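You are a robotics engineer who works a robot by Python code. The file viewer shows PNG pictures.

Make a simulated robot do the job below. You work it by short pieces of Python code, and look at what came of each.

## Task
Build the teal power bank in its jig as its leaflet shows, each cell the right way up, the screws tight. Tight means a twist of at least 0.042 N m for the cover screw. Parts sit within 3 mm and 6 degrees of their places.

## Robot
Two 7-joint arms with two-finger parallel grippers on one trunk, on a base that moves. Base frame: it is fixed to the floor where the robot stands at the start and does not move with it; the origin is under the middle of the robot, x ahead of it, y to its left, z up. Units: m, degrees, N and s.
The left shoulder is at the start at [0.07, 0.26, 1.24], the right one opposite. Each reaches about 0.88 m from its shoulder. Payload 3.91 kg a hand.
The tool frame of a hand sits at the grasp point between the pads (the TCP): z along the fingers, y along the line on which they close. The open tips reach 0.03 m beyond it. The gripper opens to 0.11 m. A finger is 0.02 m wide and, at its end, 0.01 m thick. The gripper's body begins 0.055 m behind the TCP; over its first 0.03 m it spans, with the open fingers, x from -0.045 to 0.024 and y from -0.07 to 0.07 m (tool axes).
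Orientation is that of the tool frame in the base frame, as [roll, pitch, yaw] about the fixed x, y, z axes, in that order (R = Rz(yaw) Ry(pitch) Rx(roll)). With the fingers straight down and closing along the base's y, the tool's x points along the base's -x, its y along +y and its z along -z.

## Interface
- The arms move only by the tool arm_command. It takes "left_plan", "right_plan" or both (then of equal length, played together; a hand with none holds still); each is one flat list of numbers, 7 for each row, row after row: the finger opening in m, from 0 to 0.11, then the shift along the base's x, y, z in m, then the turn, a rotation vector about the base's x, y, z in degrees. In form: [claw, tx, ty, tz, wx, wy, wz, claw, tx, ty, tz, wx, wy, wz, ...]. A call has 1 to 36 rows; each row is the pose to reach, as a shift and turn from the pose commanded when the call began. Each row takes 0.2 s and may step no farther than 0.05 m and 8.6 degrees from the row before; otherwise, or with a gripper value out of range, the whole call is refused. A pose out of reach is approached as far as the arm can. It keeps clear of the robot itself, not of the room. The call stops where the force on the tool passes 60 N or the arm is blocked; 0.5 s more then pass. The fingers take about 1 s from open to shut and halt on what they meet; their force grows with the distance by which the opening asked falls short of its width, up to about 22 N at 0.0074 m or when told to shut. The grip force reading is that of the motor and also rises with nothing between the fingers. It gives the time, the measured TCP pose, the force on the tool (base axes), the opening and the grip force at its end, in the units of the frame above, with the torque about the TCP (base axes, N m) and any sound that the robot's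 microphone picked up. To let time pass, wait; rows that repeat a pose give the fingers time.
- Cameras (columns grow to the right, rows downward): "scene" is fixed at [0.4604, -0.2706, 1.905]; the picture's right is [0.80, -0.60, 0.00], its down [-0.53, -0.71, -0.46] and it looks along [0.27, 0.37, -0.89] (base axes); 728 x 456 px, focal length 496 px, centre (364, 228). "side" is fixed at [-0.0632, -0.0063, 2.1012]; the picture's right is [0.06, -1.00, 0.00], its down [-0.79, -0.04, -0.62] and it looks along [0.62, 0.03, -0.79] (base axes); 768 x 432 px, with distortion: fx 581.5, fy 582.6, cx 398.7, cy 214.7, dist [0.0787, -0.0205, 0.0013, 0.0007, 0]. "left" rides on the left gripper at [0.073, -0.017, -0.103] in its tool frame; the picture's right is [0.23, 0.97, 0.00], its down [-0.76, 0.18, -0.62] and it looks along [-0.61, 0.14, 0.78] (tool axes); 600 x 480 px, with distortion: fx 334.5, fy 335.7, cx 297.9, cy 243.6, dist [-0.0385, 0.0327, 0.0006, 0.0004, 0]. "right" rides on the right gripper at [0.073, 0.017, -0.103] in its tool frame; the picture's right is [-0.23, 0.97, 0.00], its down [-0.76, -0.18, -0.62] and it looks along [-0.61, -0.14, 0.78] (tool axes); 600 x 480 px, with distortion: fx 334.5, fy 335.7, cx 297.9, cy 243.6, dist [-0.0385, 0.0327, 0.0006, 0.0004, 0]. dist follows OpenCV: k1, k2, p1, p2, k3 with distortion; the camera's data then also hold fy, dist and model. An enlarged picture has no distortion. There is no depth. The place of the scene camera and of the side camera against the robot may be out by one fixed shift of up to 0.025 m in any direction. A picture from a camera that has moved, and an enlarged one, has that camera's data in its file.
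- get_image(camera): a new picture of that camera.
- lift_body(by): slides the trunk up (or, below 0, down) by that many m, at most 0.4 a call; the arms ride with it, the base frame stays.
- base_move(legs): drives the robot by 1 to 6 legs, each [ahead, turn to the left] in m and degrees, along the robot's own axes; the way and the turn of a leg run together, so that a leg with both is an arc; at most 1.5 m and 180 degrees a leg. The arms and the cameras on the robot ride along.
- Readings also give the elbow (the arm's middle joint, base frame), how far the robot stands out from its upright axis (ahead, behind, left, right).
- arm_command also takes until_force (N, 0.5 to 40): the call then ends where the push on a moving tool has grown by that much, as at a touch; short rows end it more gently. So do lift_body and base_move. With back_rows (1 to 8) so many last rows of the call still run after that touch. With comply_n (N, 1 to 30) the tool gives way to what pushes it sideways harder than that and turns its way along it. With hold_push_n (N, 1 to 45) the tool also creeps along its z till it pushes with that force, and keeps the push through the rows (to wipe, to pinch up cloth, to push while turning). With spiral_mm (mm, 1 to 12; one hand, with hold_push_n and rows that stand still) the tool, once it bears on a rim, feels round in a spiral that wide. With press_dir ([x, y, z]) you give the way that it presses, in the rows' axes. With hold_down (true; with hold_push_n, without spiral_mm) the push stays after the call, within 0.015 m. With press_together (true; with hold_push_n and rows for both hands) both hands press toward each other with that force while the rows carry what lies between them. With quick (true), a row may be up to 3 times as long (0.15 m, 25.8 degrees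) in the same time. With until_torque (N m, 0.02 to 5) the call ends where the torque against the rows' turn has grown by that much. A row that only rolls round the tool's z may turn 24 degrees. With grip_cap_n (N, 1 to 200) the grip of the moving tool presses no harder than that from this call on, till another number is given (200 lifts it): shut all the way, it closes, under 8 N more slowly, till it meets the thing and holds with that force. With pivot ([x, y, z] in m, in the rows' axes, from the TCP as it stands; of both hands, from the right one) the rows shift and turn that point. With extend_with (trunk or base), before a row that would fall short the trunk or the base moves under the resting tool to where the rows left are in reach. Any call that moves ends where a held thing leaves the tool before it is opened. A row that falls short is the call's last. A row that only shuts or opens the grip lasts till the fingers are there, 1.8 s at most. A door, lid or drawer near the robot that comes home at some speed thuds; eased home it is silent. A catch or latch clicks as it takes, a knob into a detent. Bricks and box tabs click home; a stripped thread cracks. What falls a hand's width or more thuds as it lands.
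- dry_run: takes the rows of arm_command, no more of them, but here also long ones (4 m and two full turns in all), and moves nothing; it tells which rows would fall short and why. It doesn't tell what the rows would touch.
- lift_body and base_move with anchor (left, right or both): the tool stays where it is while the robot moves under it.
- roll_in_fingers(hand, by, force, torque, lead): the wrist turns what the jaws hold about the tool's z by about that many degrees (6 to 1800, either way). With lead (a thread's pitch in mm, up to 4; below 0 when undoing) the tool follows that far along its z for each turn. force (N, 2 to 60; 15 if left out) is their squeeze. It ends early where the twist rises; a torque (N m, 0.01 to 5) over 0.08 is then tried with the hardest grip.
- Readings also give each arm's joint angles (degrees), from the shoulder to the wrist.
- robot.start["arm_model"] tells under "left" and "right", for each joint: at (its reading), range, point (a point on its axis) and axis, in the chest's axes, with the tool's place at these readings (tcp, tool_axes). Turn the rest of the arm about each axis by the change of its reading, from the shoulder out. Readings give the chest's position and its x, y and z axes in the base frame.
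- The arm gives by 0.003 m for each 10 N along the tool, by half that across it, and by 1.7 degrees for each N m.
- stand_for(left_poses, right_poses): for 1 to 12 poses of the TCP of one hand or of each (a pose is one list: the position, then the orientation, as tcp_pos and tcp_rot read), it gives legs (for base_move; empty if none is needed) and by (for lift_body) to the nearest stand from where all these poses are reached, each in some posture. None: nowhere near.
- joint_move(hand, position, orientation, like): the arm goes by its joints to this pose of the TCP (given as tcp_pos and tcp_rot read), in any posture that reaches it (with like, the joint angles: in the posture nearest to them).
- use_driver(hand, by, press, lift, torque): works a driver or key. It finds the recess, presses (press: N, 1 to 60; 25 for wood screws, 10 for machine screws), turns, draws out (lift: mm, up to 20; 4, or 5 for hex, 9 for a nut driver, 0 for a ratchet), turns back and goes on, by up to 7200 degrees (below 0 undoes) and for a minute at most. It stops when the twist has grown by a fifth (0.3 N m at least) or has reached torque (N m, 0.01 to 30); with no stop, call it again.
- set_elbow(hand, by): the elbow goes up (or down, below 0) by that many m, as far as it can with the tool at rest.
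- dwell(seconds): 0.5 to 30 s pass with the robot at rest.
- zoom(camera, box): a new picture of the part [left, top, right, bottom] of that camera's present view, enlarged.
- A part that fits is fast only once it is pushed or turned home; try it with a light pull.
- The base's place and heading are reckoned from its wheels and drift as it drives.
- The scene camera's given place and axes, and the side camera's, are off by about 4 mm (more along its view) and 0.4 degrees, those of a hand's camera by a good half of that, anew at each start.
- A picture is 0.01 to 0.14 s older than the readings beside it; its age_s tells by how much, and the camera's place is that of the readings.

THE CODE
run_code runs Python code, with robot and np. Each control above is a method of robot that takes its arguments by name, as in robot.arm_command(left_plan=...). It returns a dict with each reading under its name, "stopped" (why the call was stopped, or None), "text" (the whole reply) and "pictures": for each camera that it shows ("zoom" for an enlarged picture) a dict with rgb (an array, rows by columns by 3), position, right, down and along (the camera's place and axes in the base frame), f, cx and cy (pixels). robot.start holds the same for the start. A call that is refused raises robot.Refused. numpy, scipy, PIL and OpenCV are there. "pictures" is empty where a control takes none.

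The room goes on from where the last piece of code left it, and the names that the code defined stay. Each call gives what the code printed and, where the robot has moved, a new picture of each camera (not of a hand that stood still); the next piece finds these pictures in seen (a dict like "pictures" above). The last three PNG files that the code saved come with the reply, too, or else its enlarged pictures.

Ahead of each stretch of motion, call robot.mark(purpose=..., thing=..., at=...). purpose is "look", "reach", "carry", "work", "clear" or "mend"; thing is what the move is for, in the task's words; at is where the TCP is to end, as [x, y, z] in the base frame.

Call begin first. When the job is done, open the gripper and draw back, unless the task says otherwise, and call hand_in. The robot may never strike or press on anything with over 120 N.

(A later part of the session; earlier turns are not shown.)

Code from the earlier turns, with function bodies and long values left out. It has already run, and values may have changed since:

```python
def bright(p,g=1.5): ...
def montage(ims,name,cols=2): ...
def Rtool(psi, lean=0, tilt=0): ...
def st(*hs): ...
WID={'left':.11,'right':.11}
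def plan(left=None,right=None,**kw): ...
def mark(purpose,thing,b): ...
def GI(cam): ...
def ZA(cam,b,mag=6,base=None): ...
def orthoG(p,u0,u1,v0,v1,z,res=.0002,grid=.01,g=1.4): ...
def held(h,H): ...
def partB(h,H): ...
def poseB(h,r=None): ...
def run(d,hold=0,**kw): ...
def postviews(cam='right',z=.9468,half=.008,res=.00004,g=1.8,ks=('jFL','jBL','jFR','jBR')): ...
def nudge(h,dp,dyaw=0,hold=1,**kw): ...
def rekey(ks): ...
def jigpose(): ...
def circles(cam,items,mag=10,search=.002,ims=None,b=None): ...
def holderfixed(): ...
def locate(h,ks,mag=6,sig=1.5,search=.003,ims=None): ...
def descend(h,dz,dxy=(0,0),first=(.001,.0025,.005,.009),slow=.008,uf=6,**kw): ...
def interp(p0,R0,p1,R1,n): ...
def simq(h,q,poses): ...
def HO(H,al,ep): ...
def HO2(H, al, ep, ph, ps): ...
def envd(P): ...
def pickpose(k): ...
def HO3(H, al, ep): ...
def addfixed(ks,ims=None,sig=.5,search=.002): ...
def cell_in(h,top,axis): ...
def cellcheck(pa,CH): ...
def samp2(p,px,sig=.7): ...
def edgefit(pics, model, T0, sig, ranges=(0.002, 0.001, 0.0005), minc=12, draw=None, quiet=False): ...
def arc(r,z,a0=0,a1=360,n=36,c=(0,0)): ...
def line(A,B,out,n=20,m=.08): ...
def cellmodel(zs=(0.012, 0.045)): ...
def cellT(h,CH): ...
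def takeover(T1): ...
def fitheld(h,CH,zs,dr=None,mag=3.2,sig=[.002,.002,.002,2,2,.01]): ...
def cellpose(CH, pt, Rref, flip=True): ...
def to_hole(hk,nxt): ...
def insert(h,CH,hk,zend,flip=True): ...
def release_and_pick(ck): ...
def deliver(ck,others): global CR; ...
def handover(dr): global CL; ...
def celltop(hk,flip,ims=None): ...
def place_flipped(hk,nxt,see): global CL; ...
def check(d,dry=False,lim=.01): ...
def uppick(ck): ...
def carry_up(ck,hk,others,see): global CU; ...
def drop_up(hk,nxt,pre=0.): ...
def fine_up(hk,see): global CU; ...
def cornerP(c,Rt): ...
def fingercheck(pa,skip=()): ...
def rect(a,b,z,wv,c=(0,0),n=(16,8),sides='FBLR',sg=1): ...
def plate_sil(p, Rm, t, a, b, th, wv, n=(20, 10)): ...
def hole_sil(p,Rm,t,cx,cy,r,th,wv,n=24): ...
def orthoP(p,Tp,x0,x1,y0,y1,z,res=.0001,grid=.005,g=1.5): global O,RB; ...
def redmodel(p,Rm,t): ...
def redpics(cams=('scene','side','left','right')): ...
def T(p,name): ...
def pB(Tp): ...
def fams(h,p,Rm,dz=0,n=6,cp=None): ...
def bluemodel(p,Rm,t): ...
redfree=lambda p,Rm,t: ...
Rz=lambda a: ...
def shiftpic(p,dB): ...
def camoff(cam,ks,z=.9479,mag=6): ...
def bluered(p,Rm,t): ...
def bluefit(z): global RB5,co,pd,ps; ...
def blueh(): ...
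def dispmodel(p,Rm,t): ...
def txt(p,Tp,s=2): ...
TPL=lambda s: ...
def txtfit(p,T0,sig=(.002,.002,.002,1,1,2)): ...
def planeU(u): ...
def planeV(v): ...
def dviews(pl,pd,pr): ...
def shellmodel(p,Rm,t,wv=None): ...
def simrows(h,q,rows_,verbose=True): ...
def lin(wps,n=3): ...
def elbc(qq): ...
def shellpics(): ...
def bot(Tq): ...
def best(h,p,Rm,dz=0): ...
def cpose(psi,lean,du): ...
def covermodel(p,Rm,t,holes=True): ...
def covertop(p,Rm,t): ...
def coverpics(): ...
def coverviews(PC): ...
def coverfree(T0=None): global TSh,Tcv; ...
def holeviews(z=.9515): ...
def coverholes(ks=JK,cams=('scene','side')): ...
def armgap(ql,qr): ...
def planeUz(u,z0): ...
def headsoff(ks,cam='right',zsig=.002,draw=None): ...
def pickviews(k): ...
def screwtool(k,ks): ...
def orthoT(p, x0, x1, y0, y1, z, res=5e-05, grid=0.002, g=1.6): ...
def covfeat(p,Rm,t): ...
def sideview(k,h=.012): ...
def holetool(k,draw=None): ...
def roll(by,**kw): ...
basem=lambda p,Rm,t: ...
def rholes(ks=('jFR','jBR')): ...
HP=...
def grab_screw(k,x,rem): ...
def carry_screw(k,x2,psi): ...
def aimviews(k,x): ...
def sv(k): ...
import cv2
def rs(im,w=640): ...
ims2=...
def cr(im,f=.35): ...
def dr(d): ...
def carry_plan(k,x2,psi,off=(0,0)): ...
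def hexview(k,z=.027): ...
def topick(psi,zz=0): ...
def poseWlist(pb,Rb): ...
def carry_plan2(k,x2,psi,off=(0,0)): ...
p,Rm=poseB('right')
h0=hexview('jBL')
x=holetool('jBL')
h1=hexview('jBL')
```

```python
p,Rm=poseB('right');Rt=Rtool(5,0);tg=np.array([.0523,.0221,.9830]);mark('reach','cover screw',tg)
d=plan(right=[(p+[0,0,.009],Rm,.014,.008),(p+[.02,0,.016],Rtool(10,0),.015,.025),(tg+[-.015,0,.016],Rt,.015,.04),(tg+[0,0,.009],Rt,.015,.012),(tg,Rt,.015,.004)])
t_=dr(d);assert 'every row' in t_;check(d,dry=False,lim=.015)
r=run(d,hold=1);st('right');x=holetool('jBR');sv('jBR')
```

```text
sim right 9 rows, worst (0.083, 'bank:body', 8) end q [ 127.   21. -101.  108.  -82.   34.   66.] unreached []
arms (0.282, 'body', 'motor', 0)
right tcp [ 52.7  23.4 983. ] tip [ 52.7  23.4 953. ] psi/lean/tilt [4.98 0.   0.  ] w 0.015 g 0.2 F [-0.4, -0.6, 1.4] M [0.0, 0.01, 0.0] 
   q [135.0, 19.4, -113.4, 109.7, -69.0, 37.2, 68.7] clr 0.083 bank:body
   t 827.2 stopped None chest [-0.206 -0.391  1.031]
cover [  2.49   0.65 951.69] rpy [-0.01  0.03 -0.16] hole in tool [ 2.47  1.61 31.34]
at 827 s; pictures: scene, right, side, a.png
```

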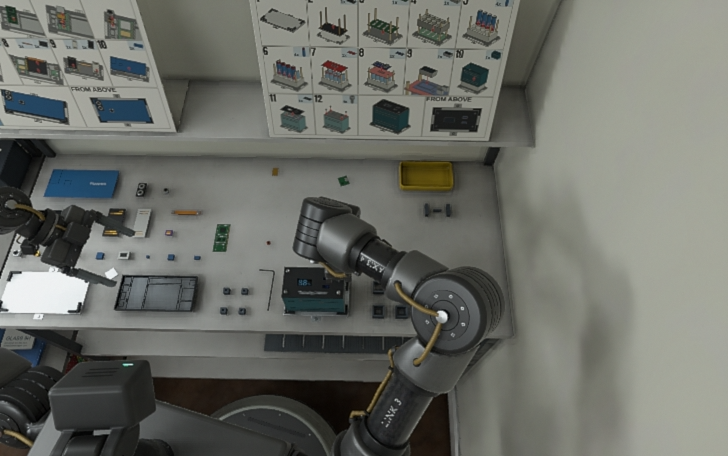

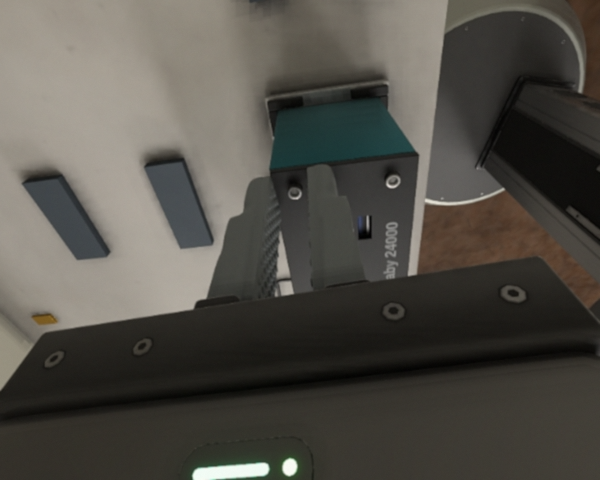

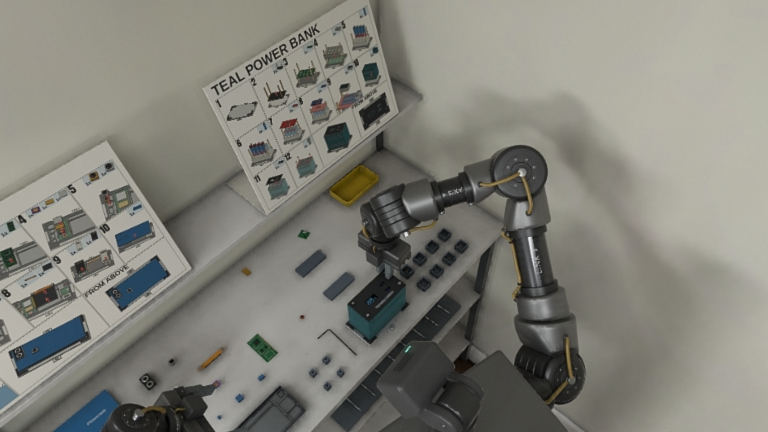

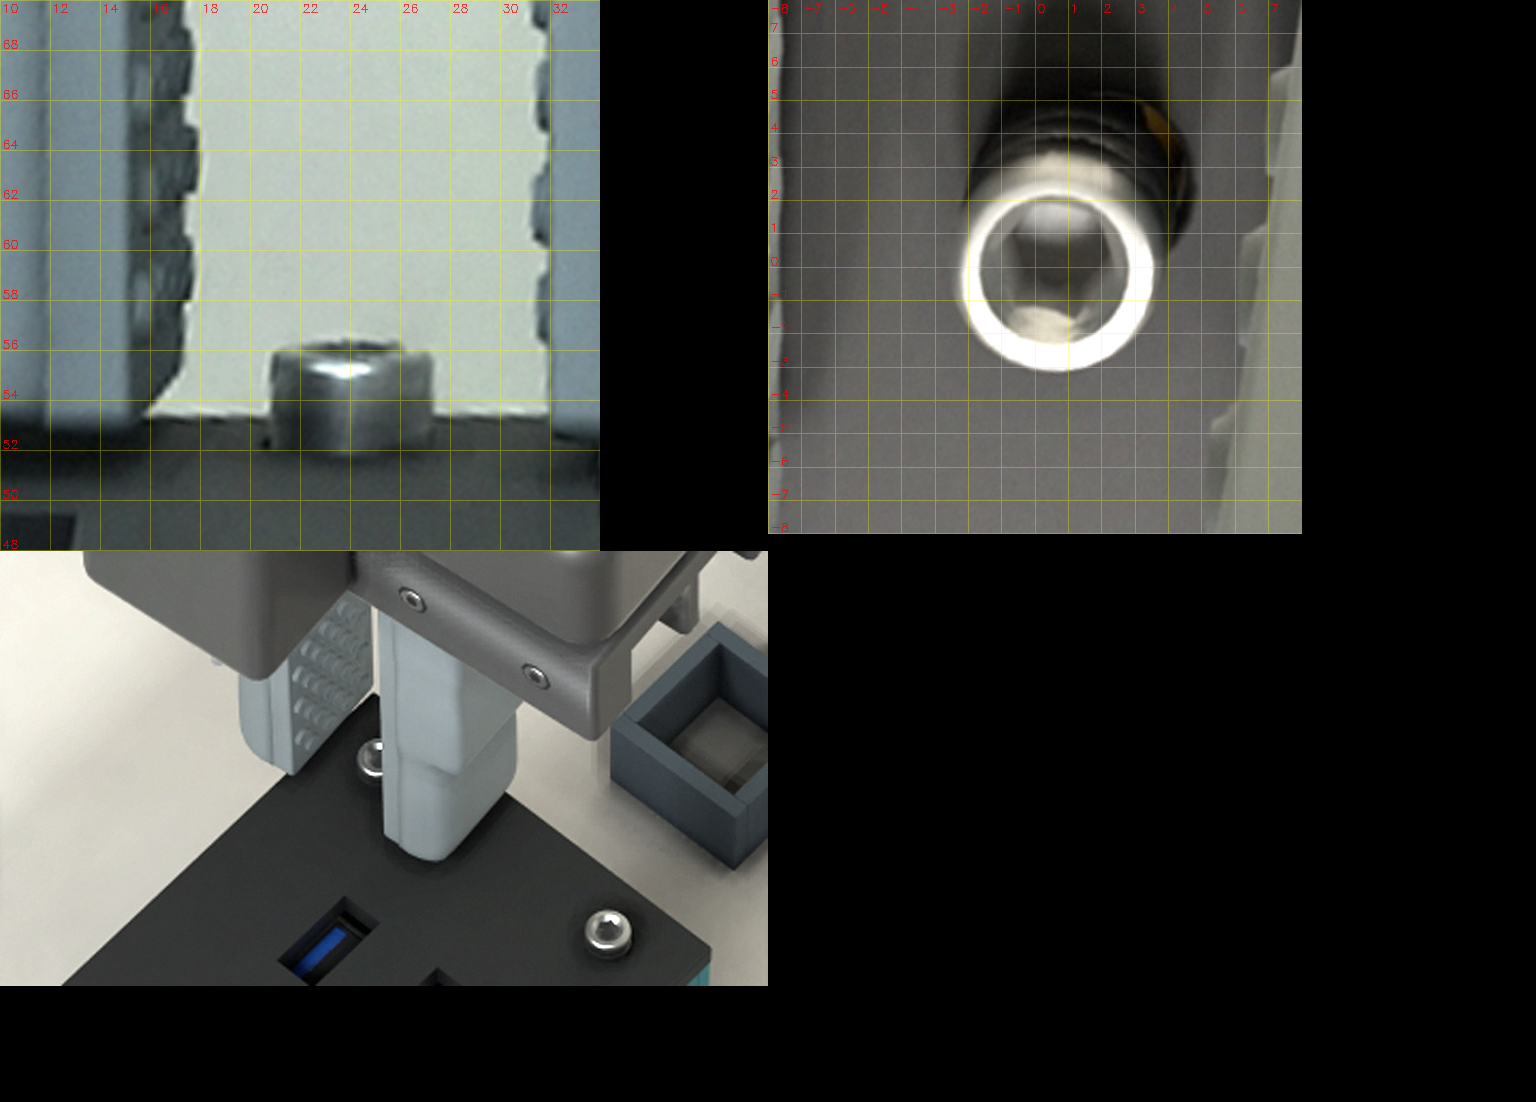

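```python
p,Rm=poseB('right');mark('work','cover screw',p+Rm@[-.0003,.0005,.0003])
r=run({'right':[(p+Rm@[-.0003,.0005,.0003],Rm,.013)]},hold=0);x=holetool('jBR')
h0=hexview('jBR')
r=roll(160,force=25,torque=.06,lead=.2);x=holetool('jBR')
h1=hexview('jBR');montage([h0,h1,sideview('jBR')],'a.png',3)
```

```text
cover [  3.03  -0.77 951.36] rpy [-0.02  0.04 -0.1 ] hole in tool [ 2.93  0.36 31.09]
['time: 851.8', 'fingers rolled: 160.0', 'strokes: 3']
right tcp [ 52.3  22.1 982.7] tip [ 52.2  22.2 952.7] psi/lean/tilt [25.38  0.1   0.1 ] w 0.0121 g 0.1 F [0.2, 0.8, 0.5] M [0.01, -0.01, 0.03] 
   q [126.1, 21.6, -99.2, 108.2, -83.6, 33.2, 45.8] clr 0.082 bank:body
   t 851.8 stopped None chest [-0.206 -0.391  1.031]
cover [  5.17   1.97 955.56] rpy [-0.   -0.03  0.08] hole in tool [ 6.16  0.87 27.1 ]
at 852 s; pictures: scene, right, side, a.png
```

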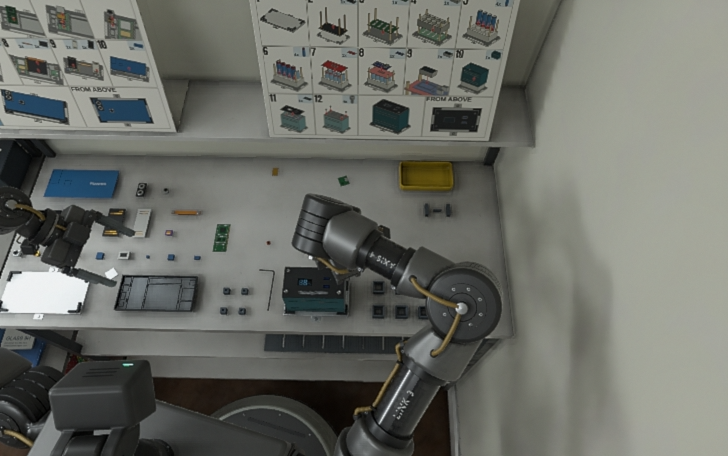

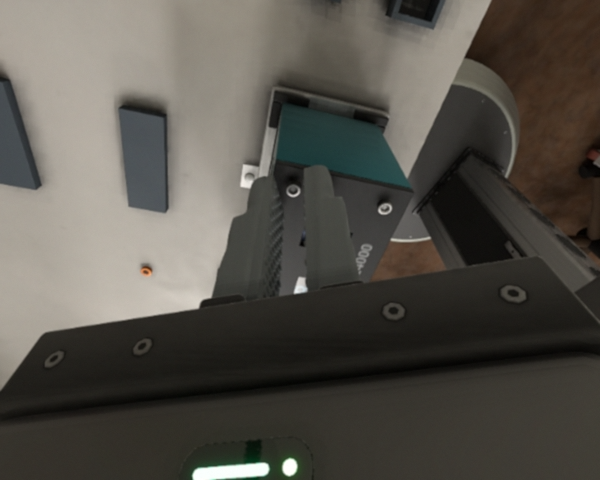

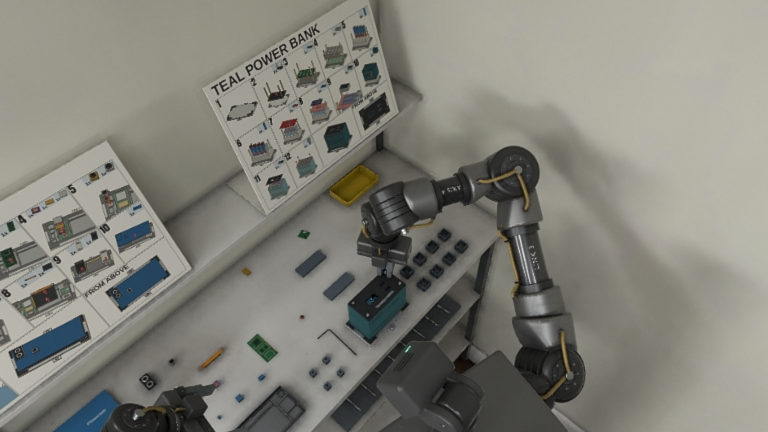

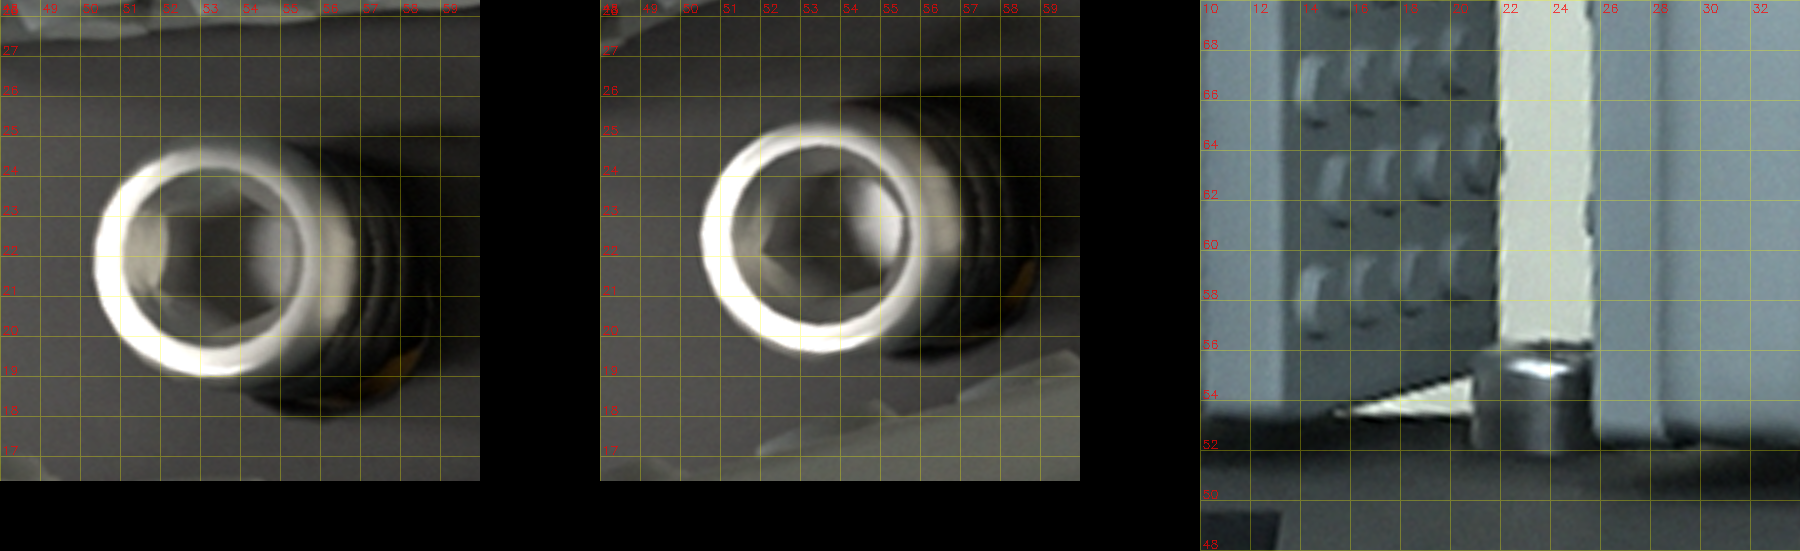

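```python
sv('jBR')
pr=ZA('right',HP['jBR']+[0,-.02,0],2.5)
montage([orthoT(pr,-.02,.03,-.02,.06,z,.0001,.002,2) for z in(.0305,.032)],'b.png',2)
```

```text
at 852 s; pictures: a.png, b.png
```

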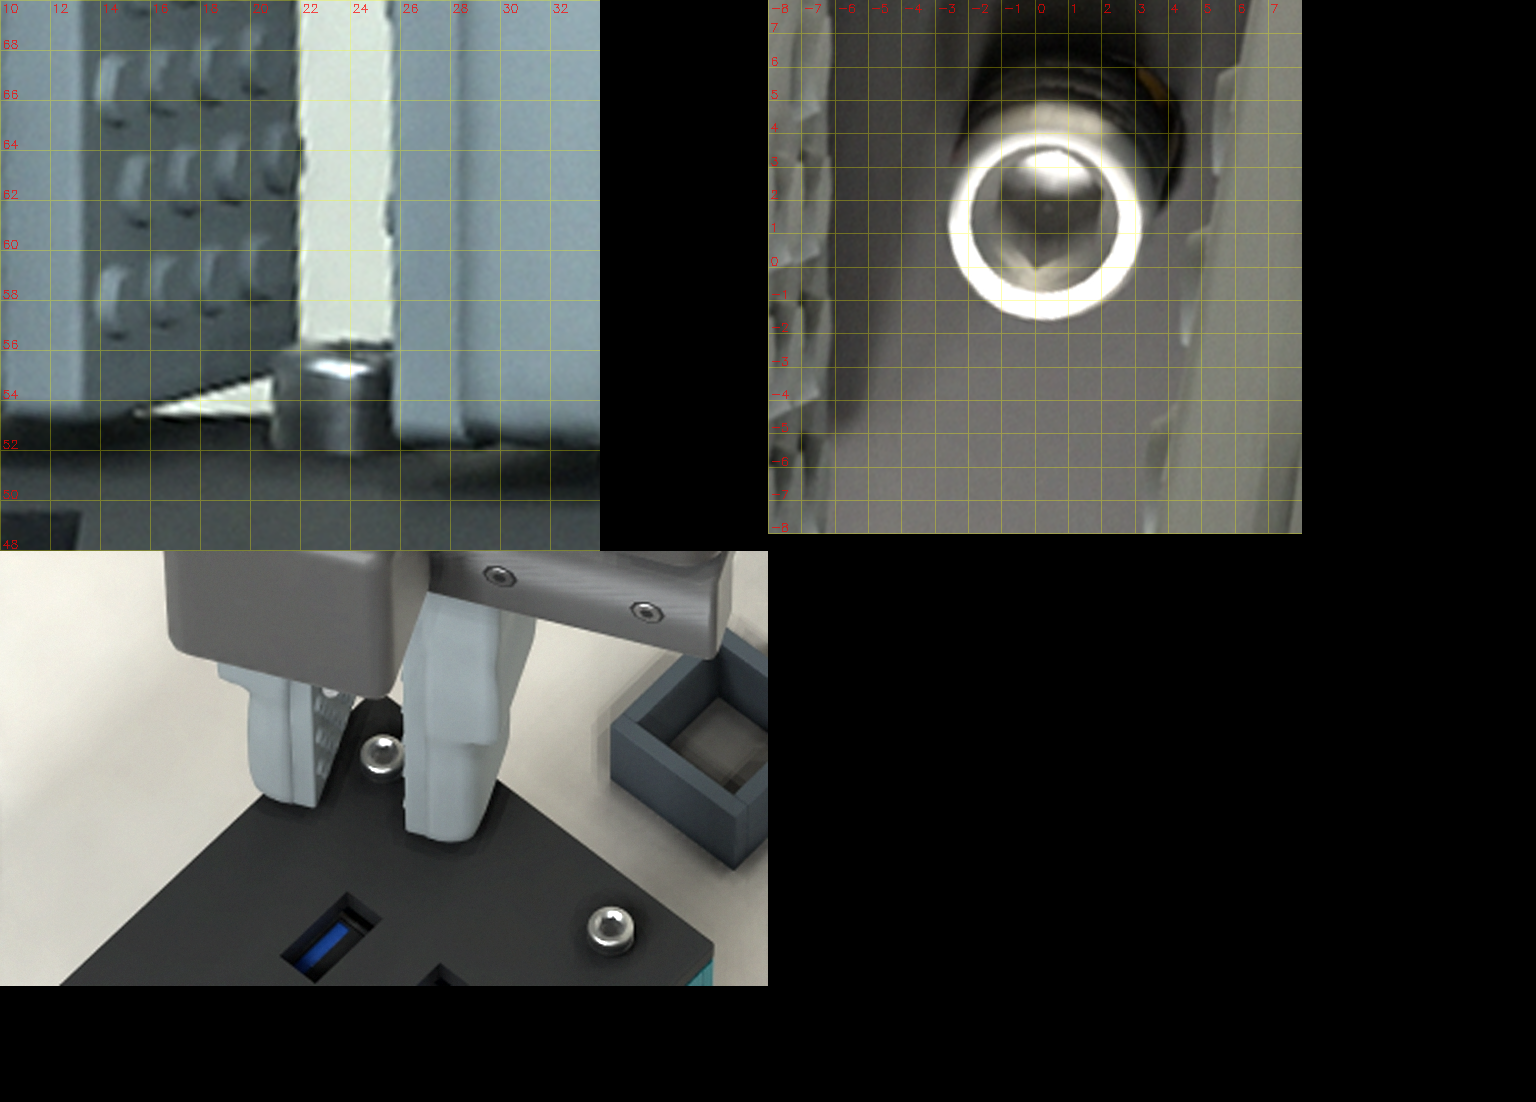

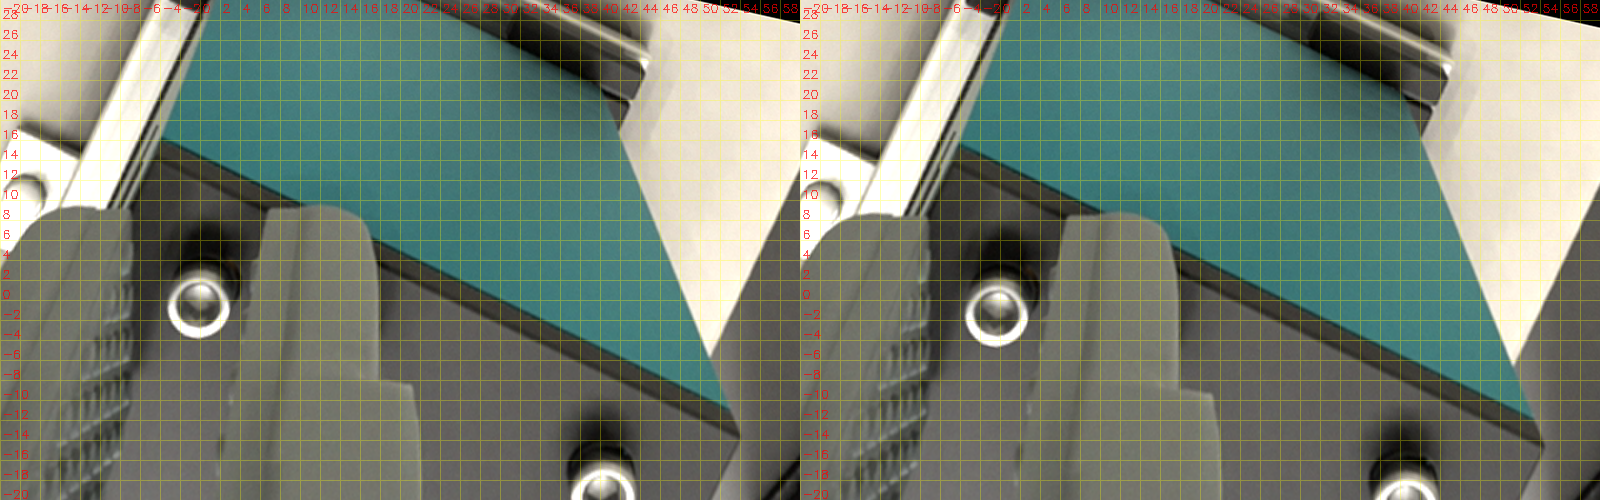

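```python
p,Rm=poseB('right')
r=run({'right':[(p+Rm@[.0008,.0002,.0003],Rm,WID['right'])]},hold=0)
h0=hexview('jBR');s0=sideview('jBR')
r=roll(320,force=25,torque=.06,lead=.15);x=holetool('jBR')
h1=hexview('jBR');montage([h0,s0,h1,sideview('jBR')],'a.png',2)
```

```text
['time: 862.6', 'fingers rolled: 11.0', 'strokes: 2', 'stopped: the twist at the wrist rose to the torque asked for']
right tcp [ 53.6  22.9 983.7] tip [ 53.7  22.9 953.7] psi/lean/tilt [10.58 -0.2   0.  ] w 0.012 g 0.0 F [-0.8, -0.6, -0.1] M [0.0, 0.01, -0.03] 
   q [126.0, 21.6, -99.1, 108.2, -84.0, 32.9, 60.5] clr 0.083 bank:body
   t 862.6 stopped the twist at the wrist rose to the torque asked for chest [-0.207 -0.39   1.032]
cover [  2.15  -0.22 951.77] rpy [-0.04 -0.05 -0.16] hole in tool [ 1.26  1.56 31.91]
at 863 s; pictures: scene, right, side, a.png
```

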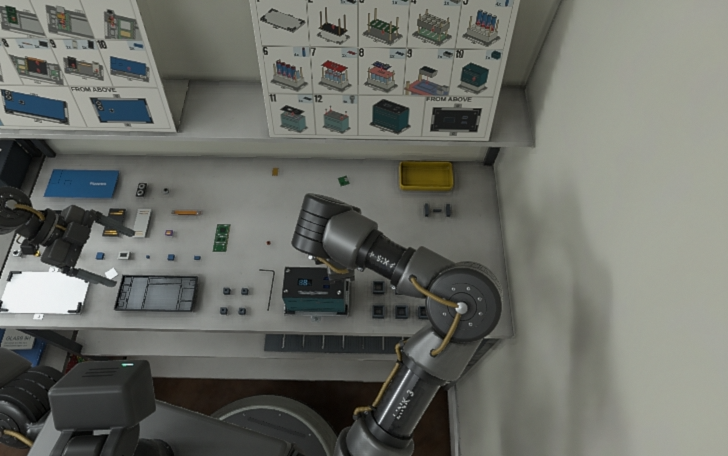

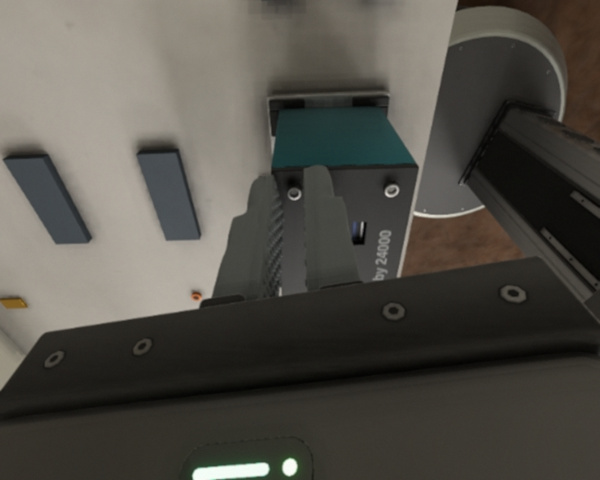

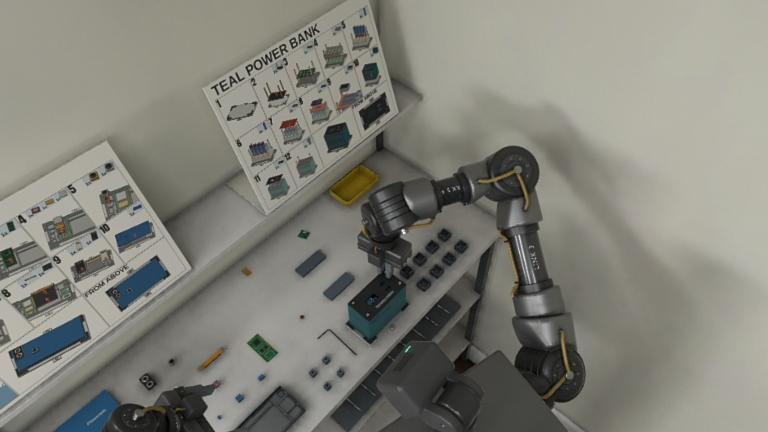

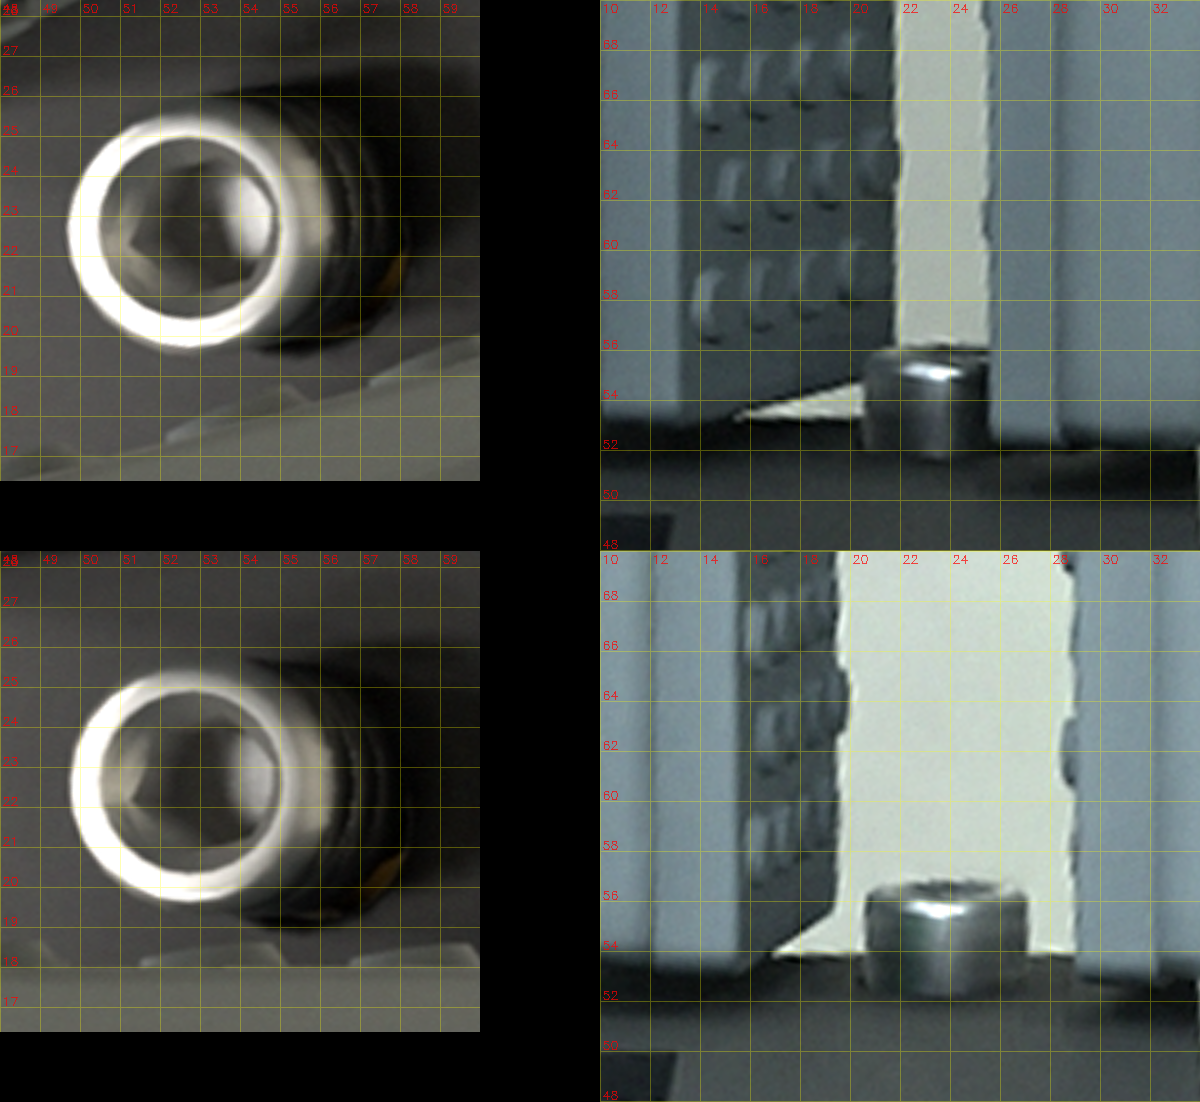

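```python
o=[hexview('jFR')]
for k in('jFR','jFL'):
    for cam in('scene','side'):
        p_=ZA(cam,HP[k]+[0,0,.004],14);c_=HP[k];o.append(orthoG(p_,c_[0]-.006,c_[0]+.006,c_[1]-.006,c_[1]+.006,.9555,.000032,.001,1.4))
montage([rs(i,380) for i in o],'a.png',5)
def cr2(im,f=.16):
    h,w=im.shape[:2];s=int(h*f);return cv2.resize(np.ascontiguousarray(im[h//2-s:h//2+s,w//2-s:w//2+s]),(400,400),interpolation=cv2.INTER_CUBIC)
montage([cr2(ims2[5]),cr2(bright(ZA('scene',HP['jFL'],40),1.8))],'b.png',2)
```

```text
at 863 s; pictures: a.png, b.png
```

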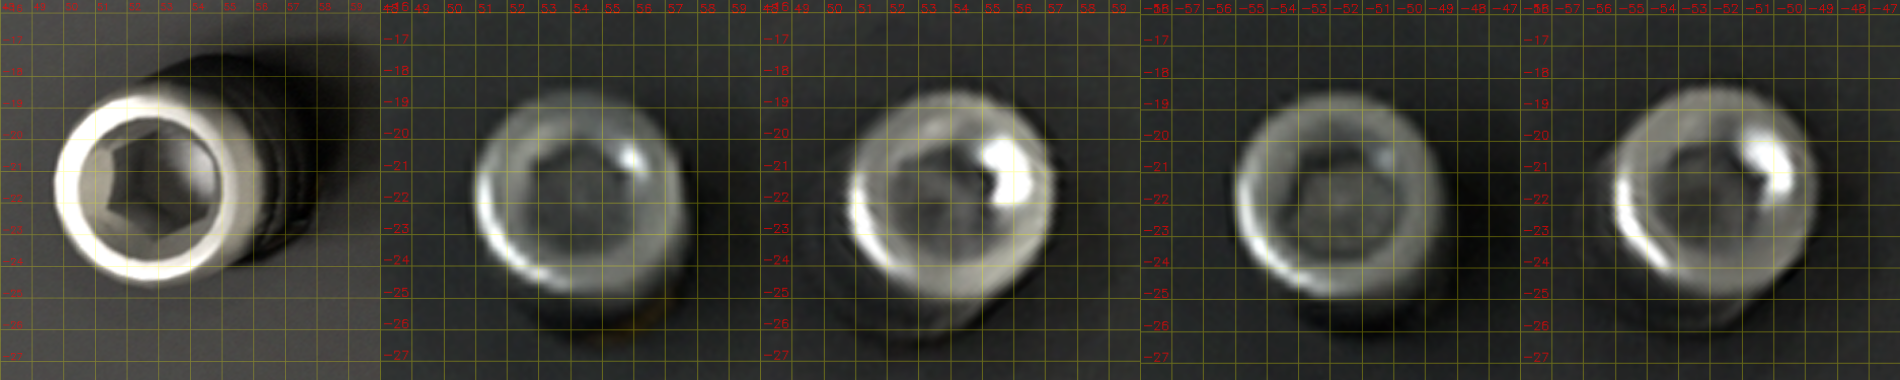

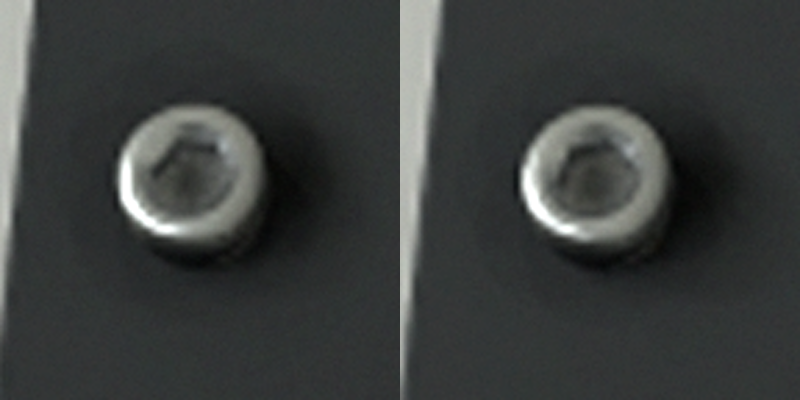

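```python
p,Rm=poseB('right');tg=np.array([.15,-.06,1.10]);mark('clear','power bank',tg)
d=plan(right=[(p+[0,0,.012],Rm,.014,.008),(p+[.01,-.008,.05],Rm,.04,.025),(tg,Rm,.08,.04)])
t_=dr(d);print(t_);assert 'every row' in t_;check(d,dry=False,lim=.015)
r=run(d);st()
c_=np.array([0,0,.91])
montage([bright(ZA('scene',c_,7),1.5),bright(ZA('side',c_,7),1.5)],'a.png',2)
```

```text
every row is in reach
sim right 8 rows, worst (0.082, 'wall:elbow', 7) end q [ 155.   32. -119.  111.  -83.   52.   43.] unreached []
arms (0.389, 'body', 'motor', 0)
left tcp [-399.8   34.7  999.1] tip [-380.4   32.8  976.3] psi/lean/tilt [174.21  40.4   -0.12] w 0.0994 g 0.2 F [0.3, -0.1, -0.4] M [-0.03, -0.01, 0.01] 
   q [136.2, 76.9, -102.7, 133.9, -60.3, 40.9, 88.5] clr 0.130 shelf:body
right tcp [ 150.7  -61.9 1098.7] tip [ 150.6  -61.7 1068.7] psi/lean/tilt [10.78  0.1   0.4 ] w 0.0794 g 0.1 F [1.2, 0.3, 0.3] M [-0.02, 0.01, 0.02] 
   q [157.6, 31.1, -123.6, 111.9, -77.6, 53.2, 44.1] clr 0.085 wall:elbow
   t 864.7 stopped None chest [-0.207 -0.39   1.032]
at 865 s; pictures: scene, right, side, a.png
```

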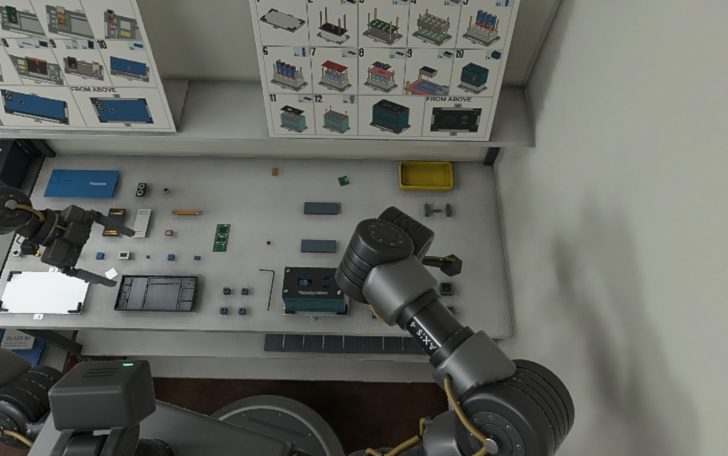

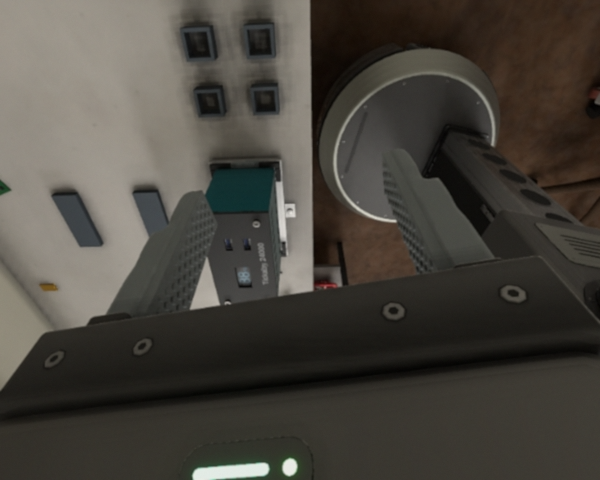

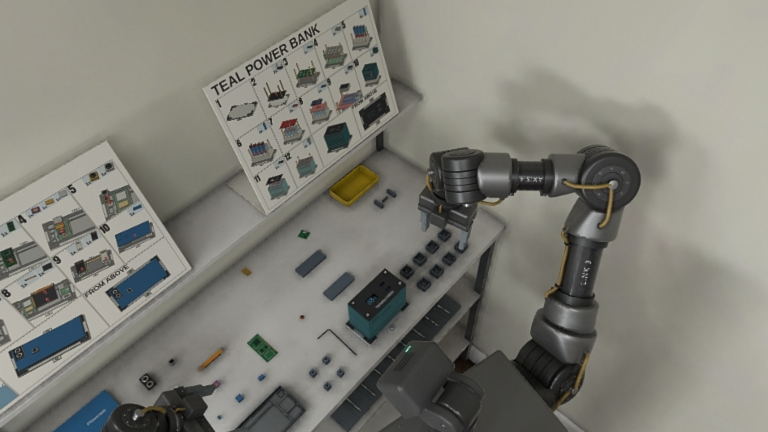

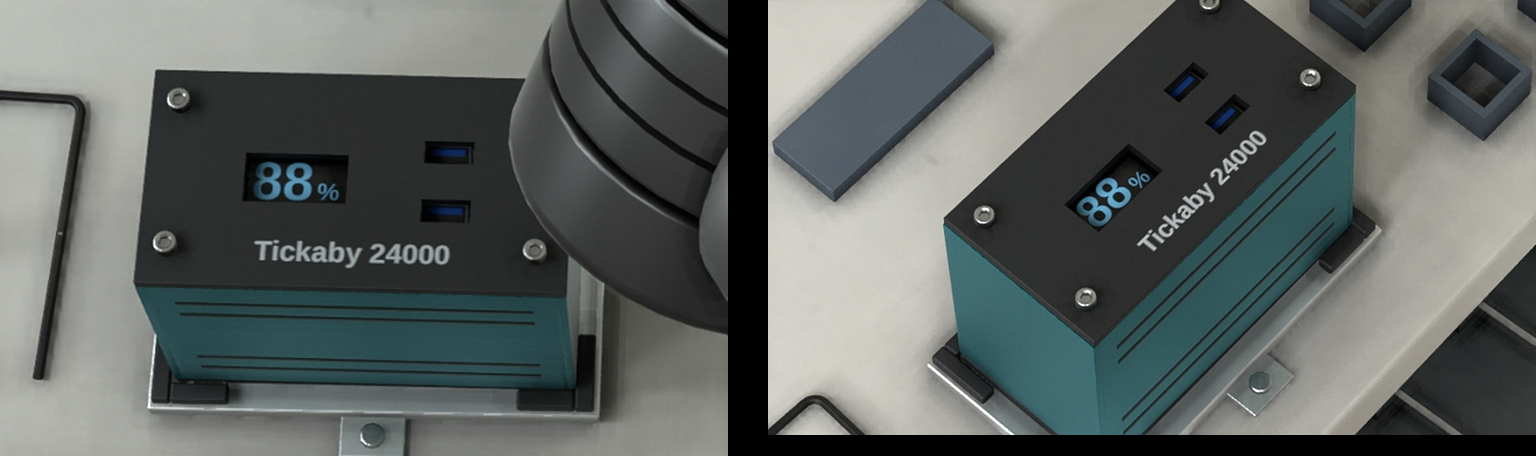

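```python
z1=robot.zoom(camera='scene',box=[265,0,525,145])['pictures']['zoom']['rgb']
z2=robot.zoom(camera='scene',box=[360,88,500,142])['pictures']['zoom']['rgb']
z3=robot.zoom(camera='scene',box=[265,98,365,140])['pictures']['zoom']['rgb']
montage([z1,z2,z3,bright(ZA('side',np.array([0,0,.905]),5.5),1.4)],'a.png',2)
s0=robot.start['pictures']
montage([s0['scene']['rgb'],GI('scene')['rgb'],s0['side']['rgb'],GI('side')['rgb']],'b.png',2)
```

```text
at 865 s; pictures: a.png, b.png
```

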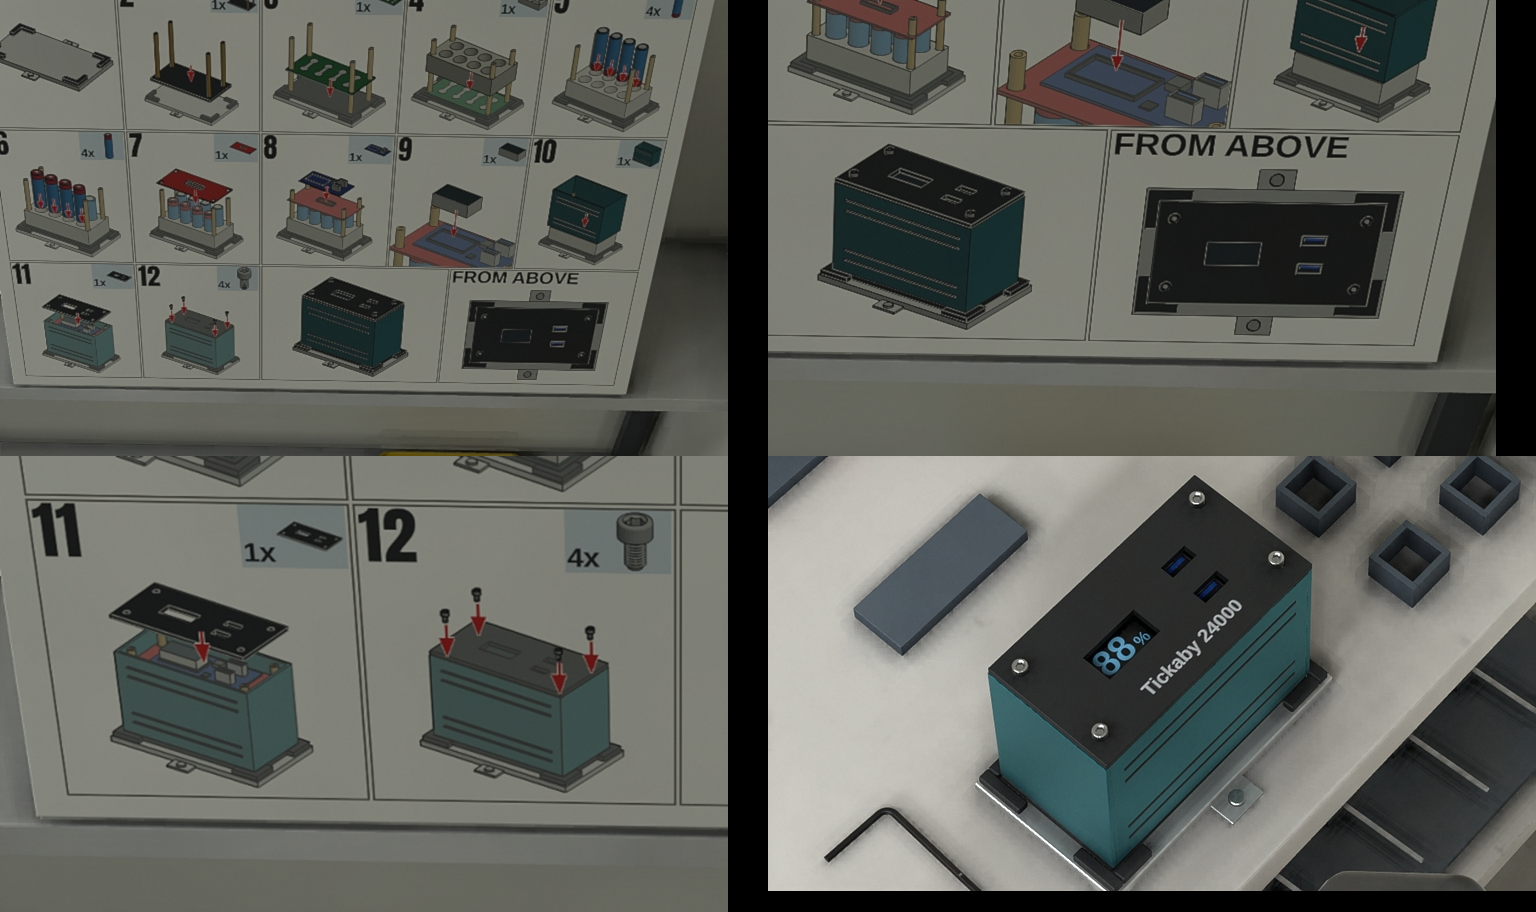

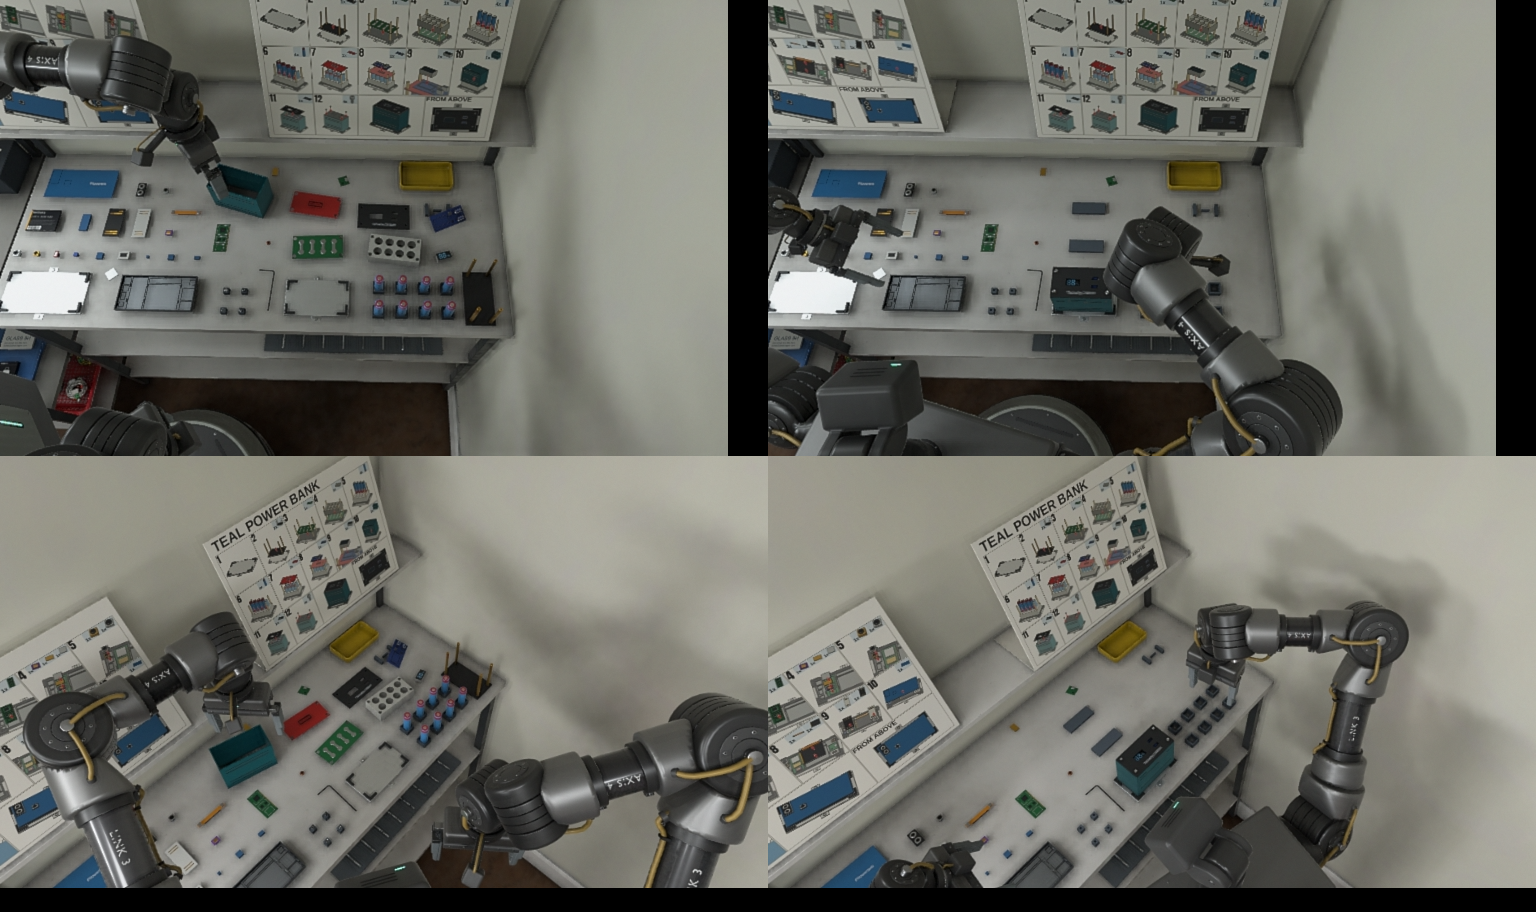

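Request:
hand_in()

```text
Handed in.
```

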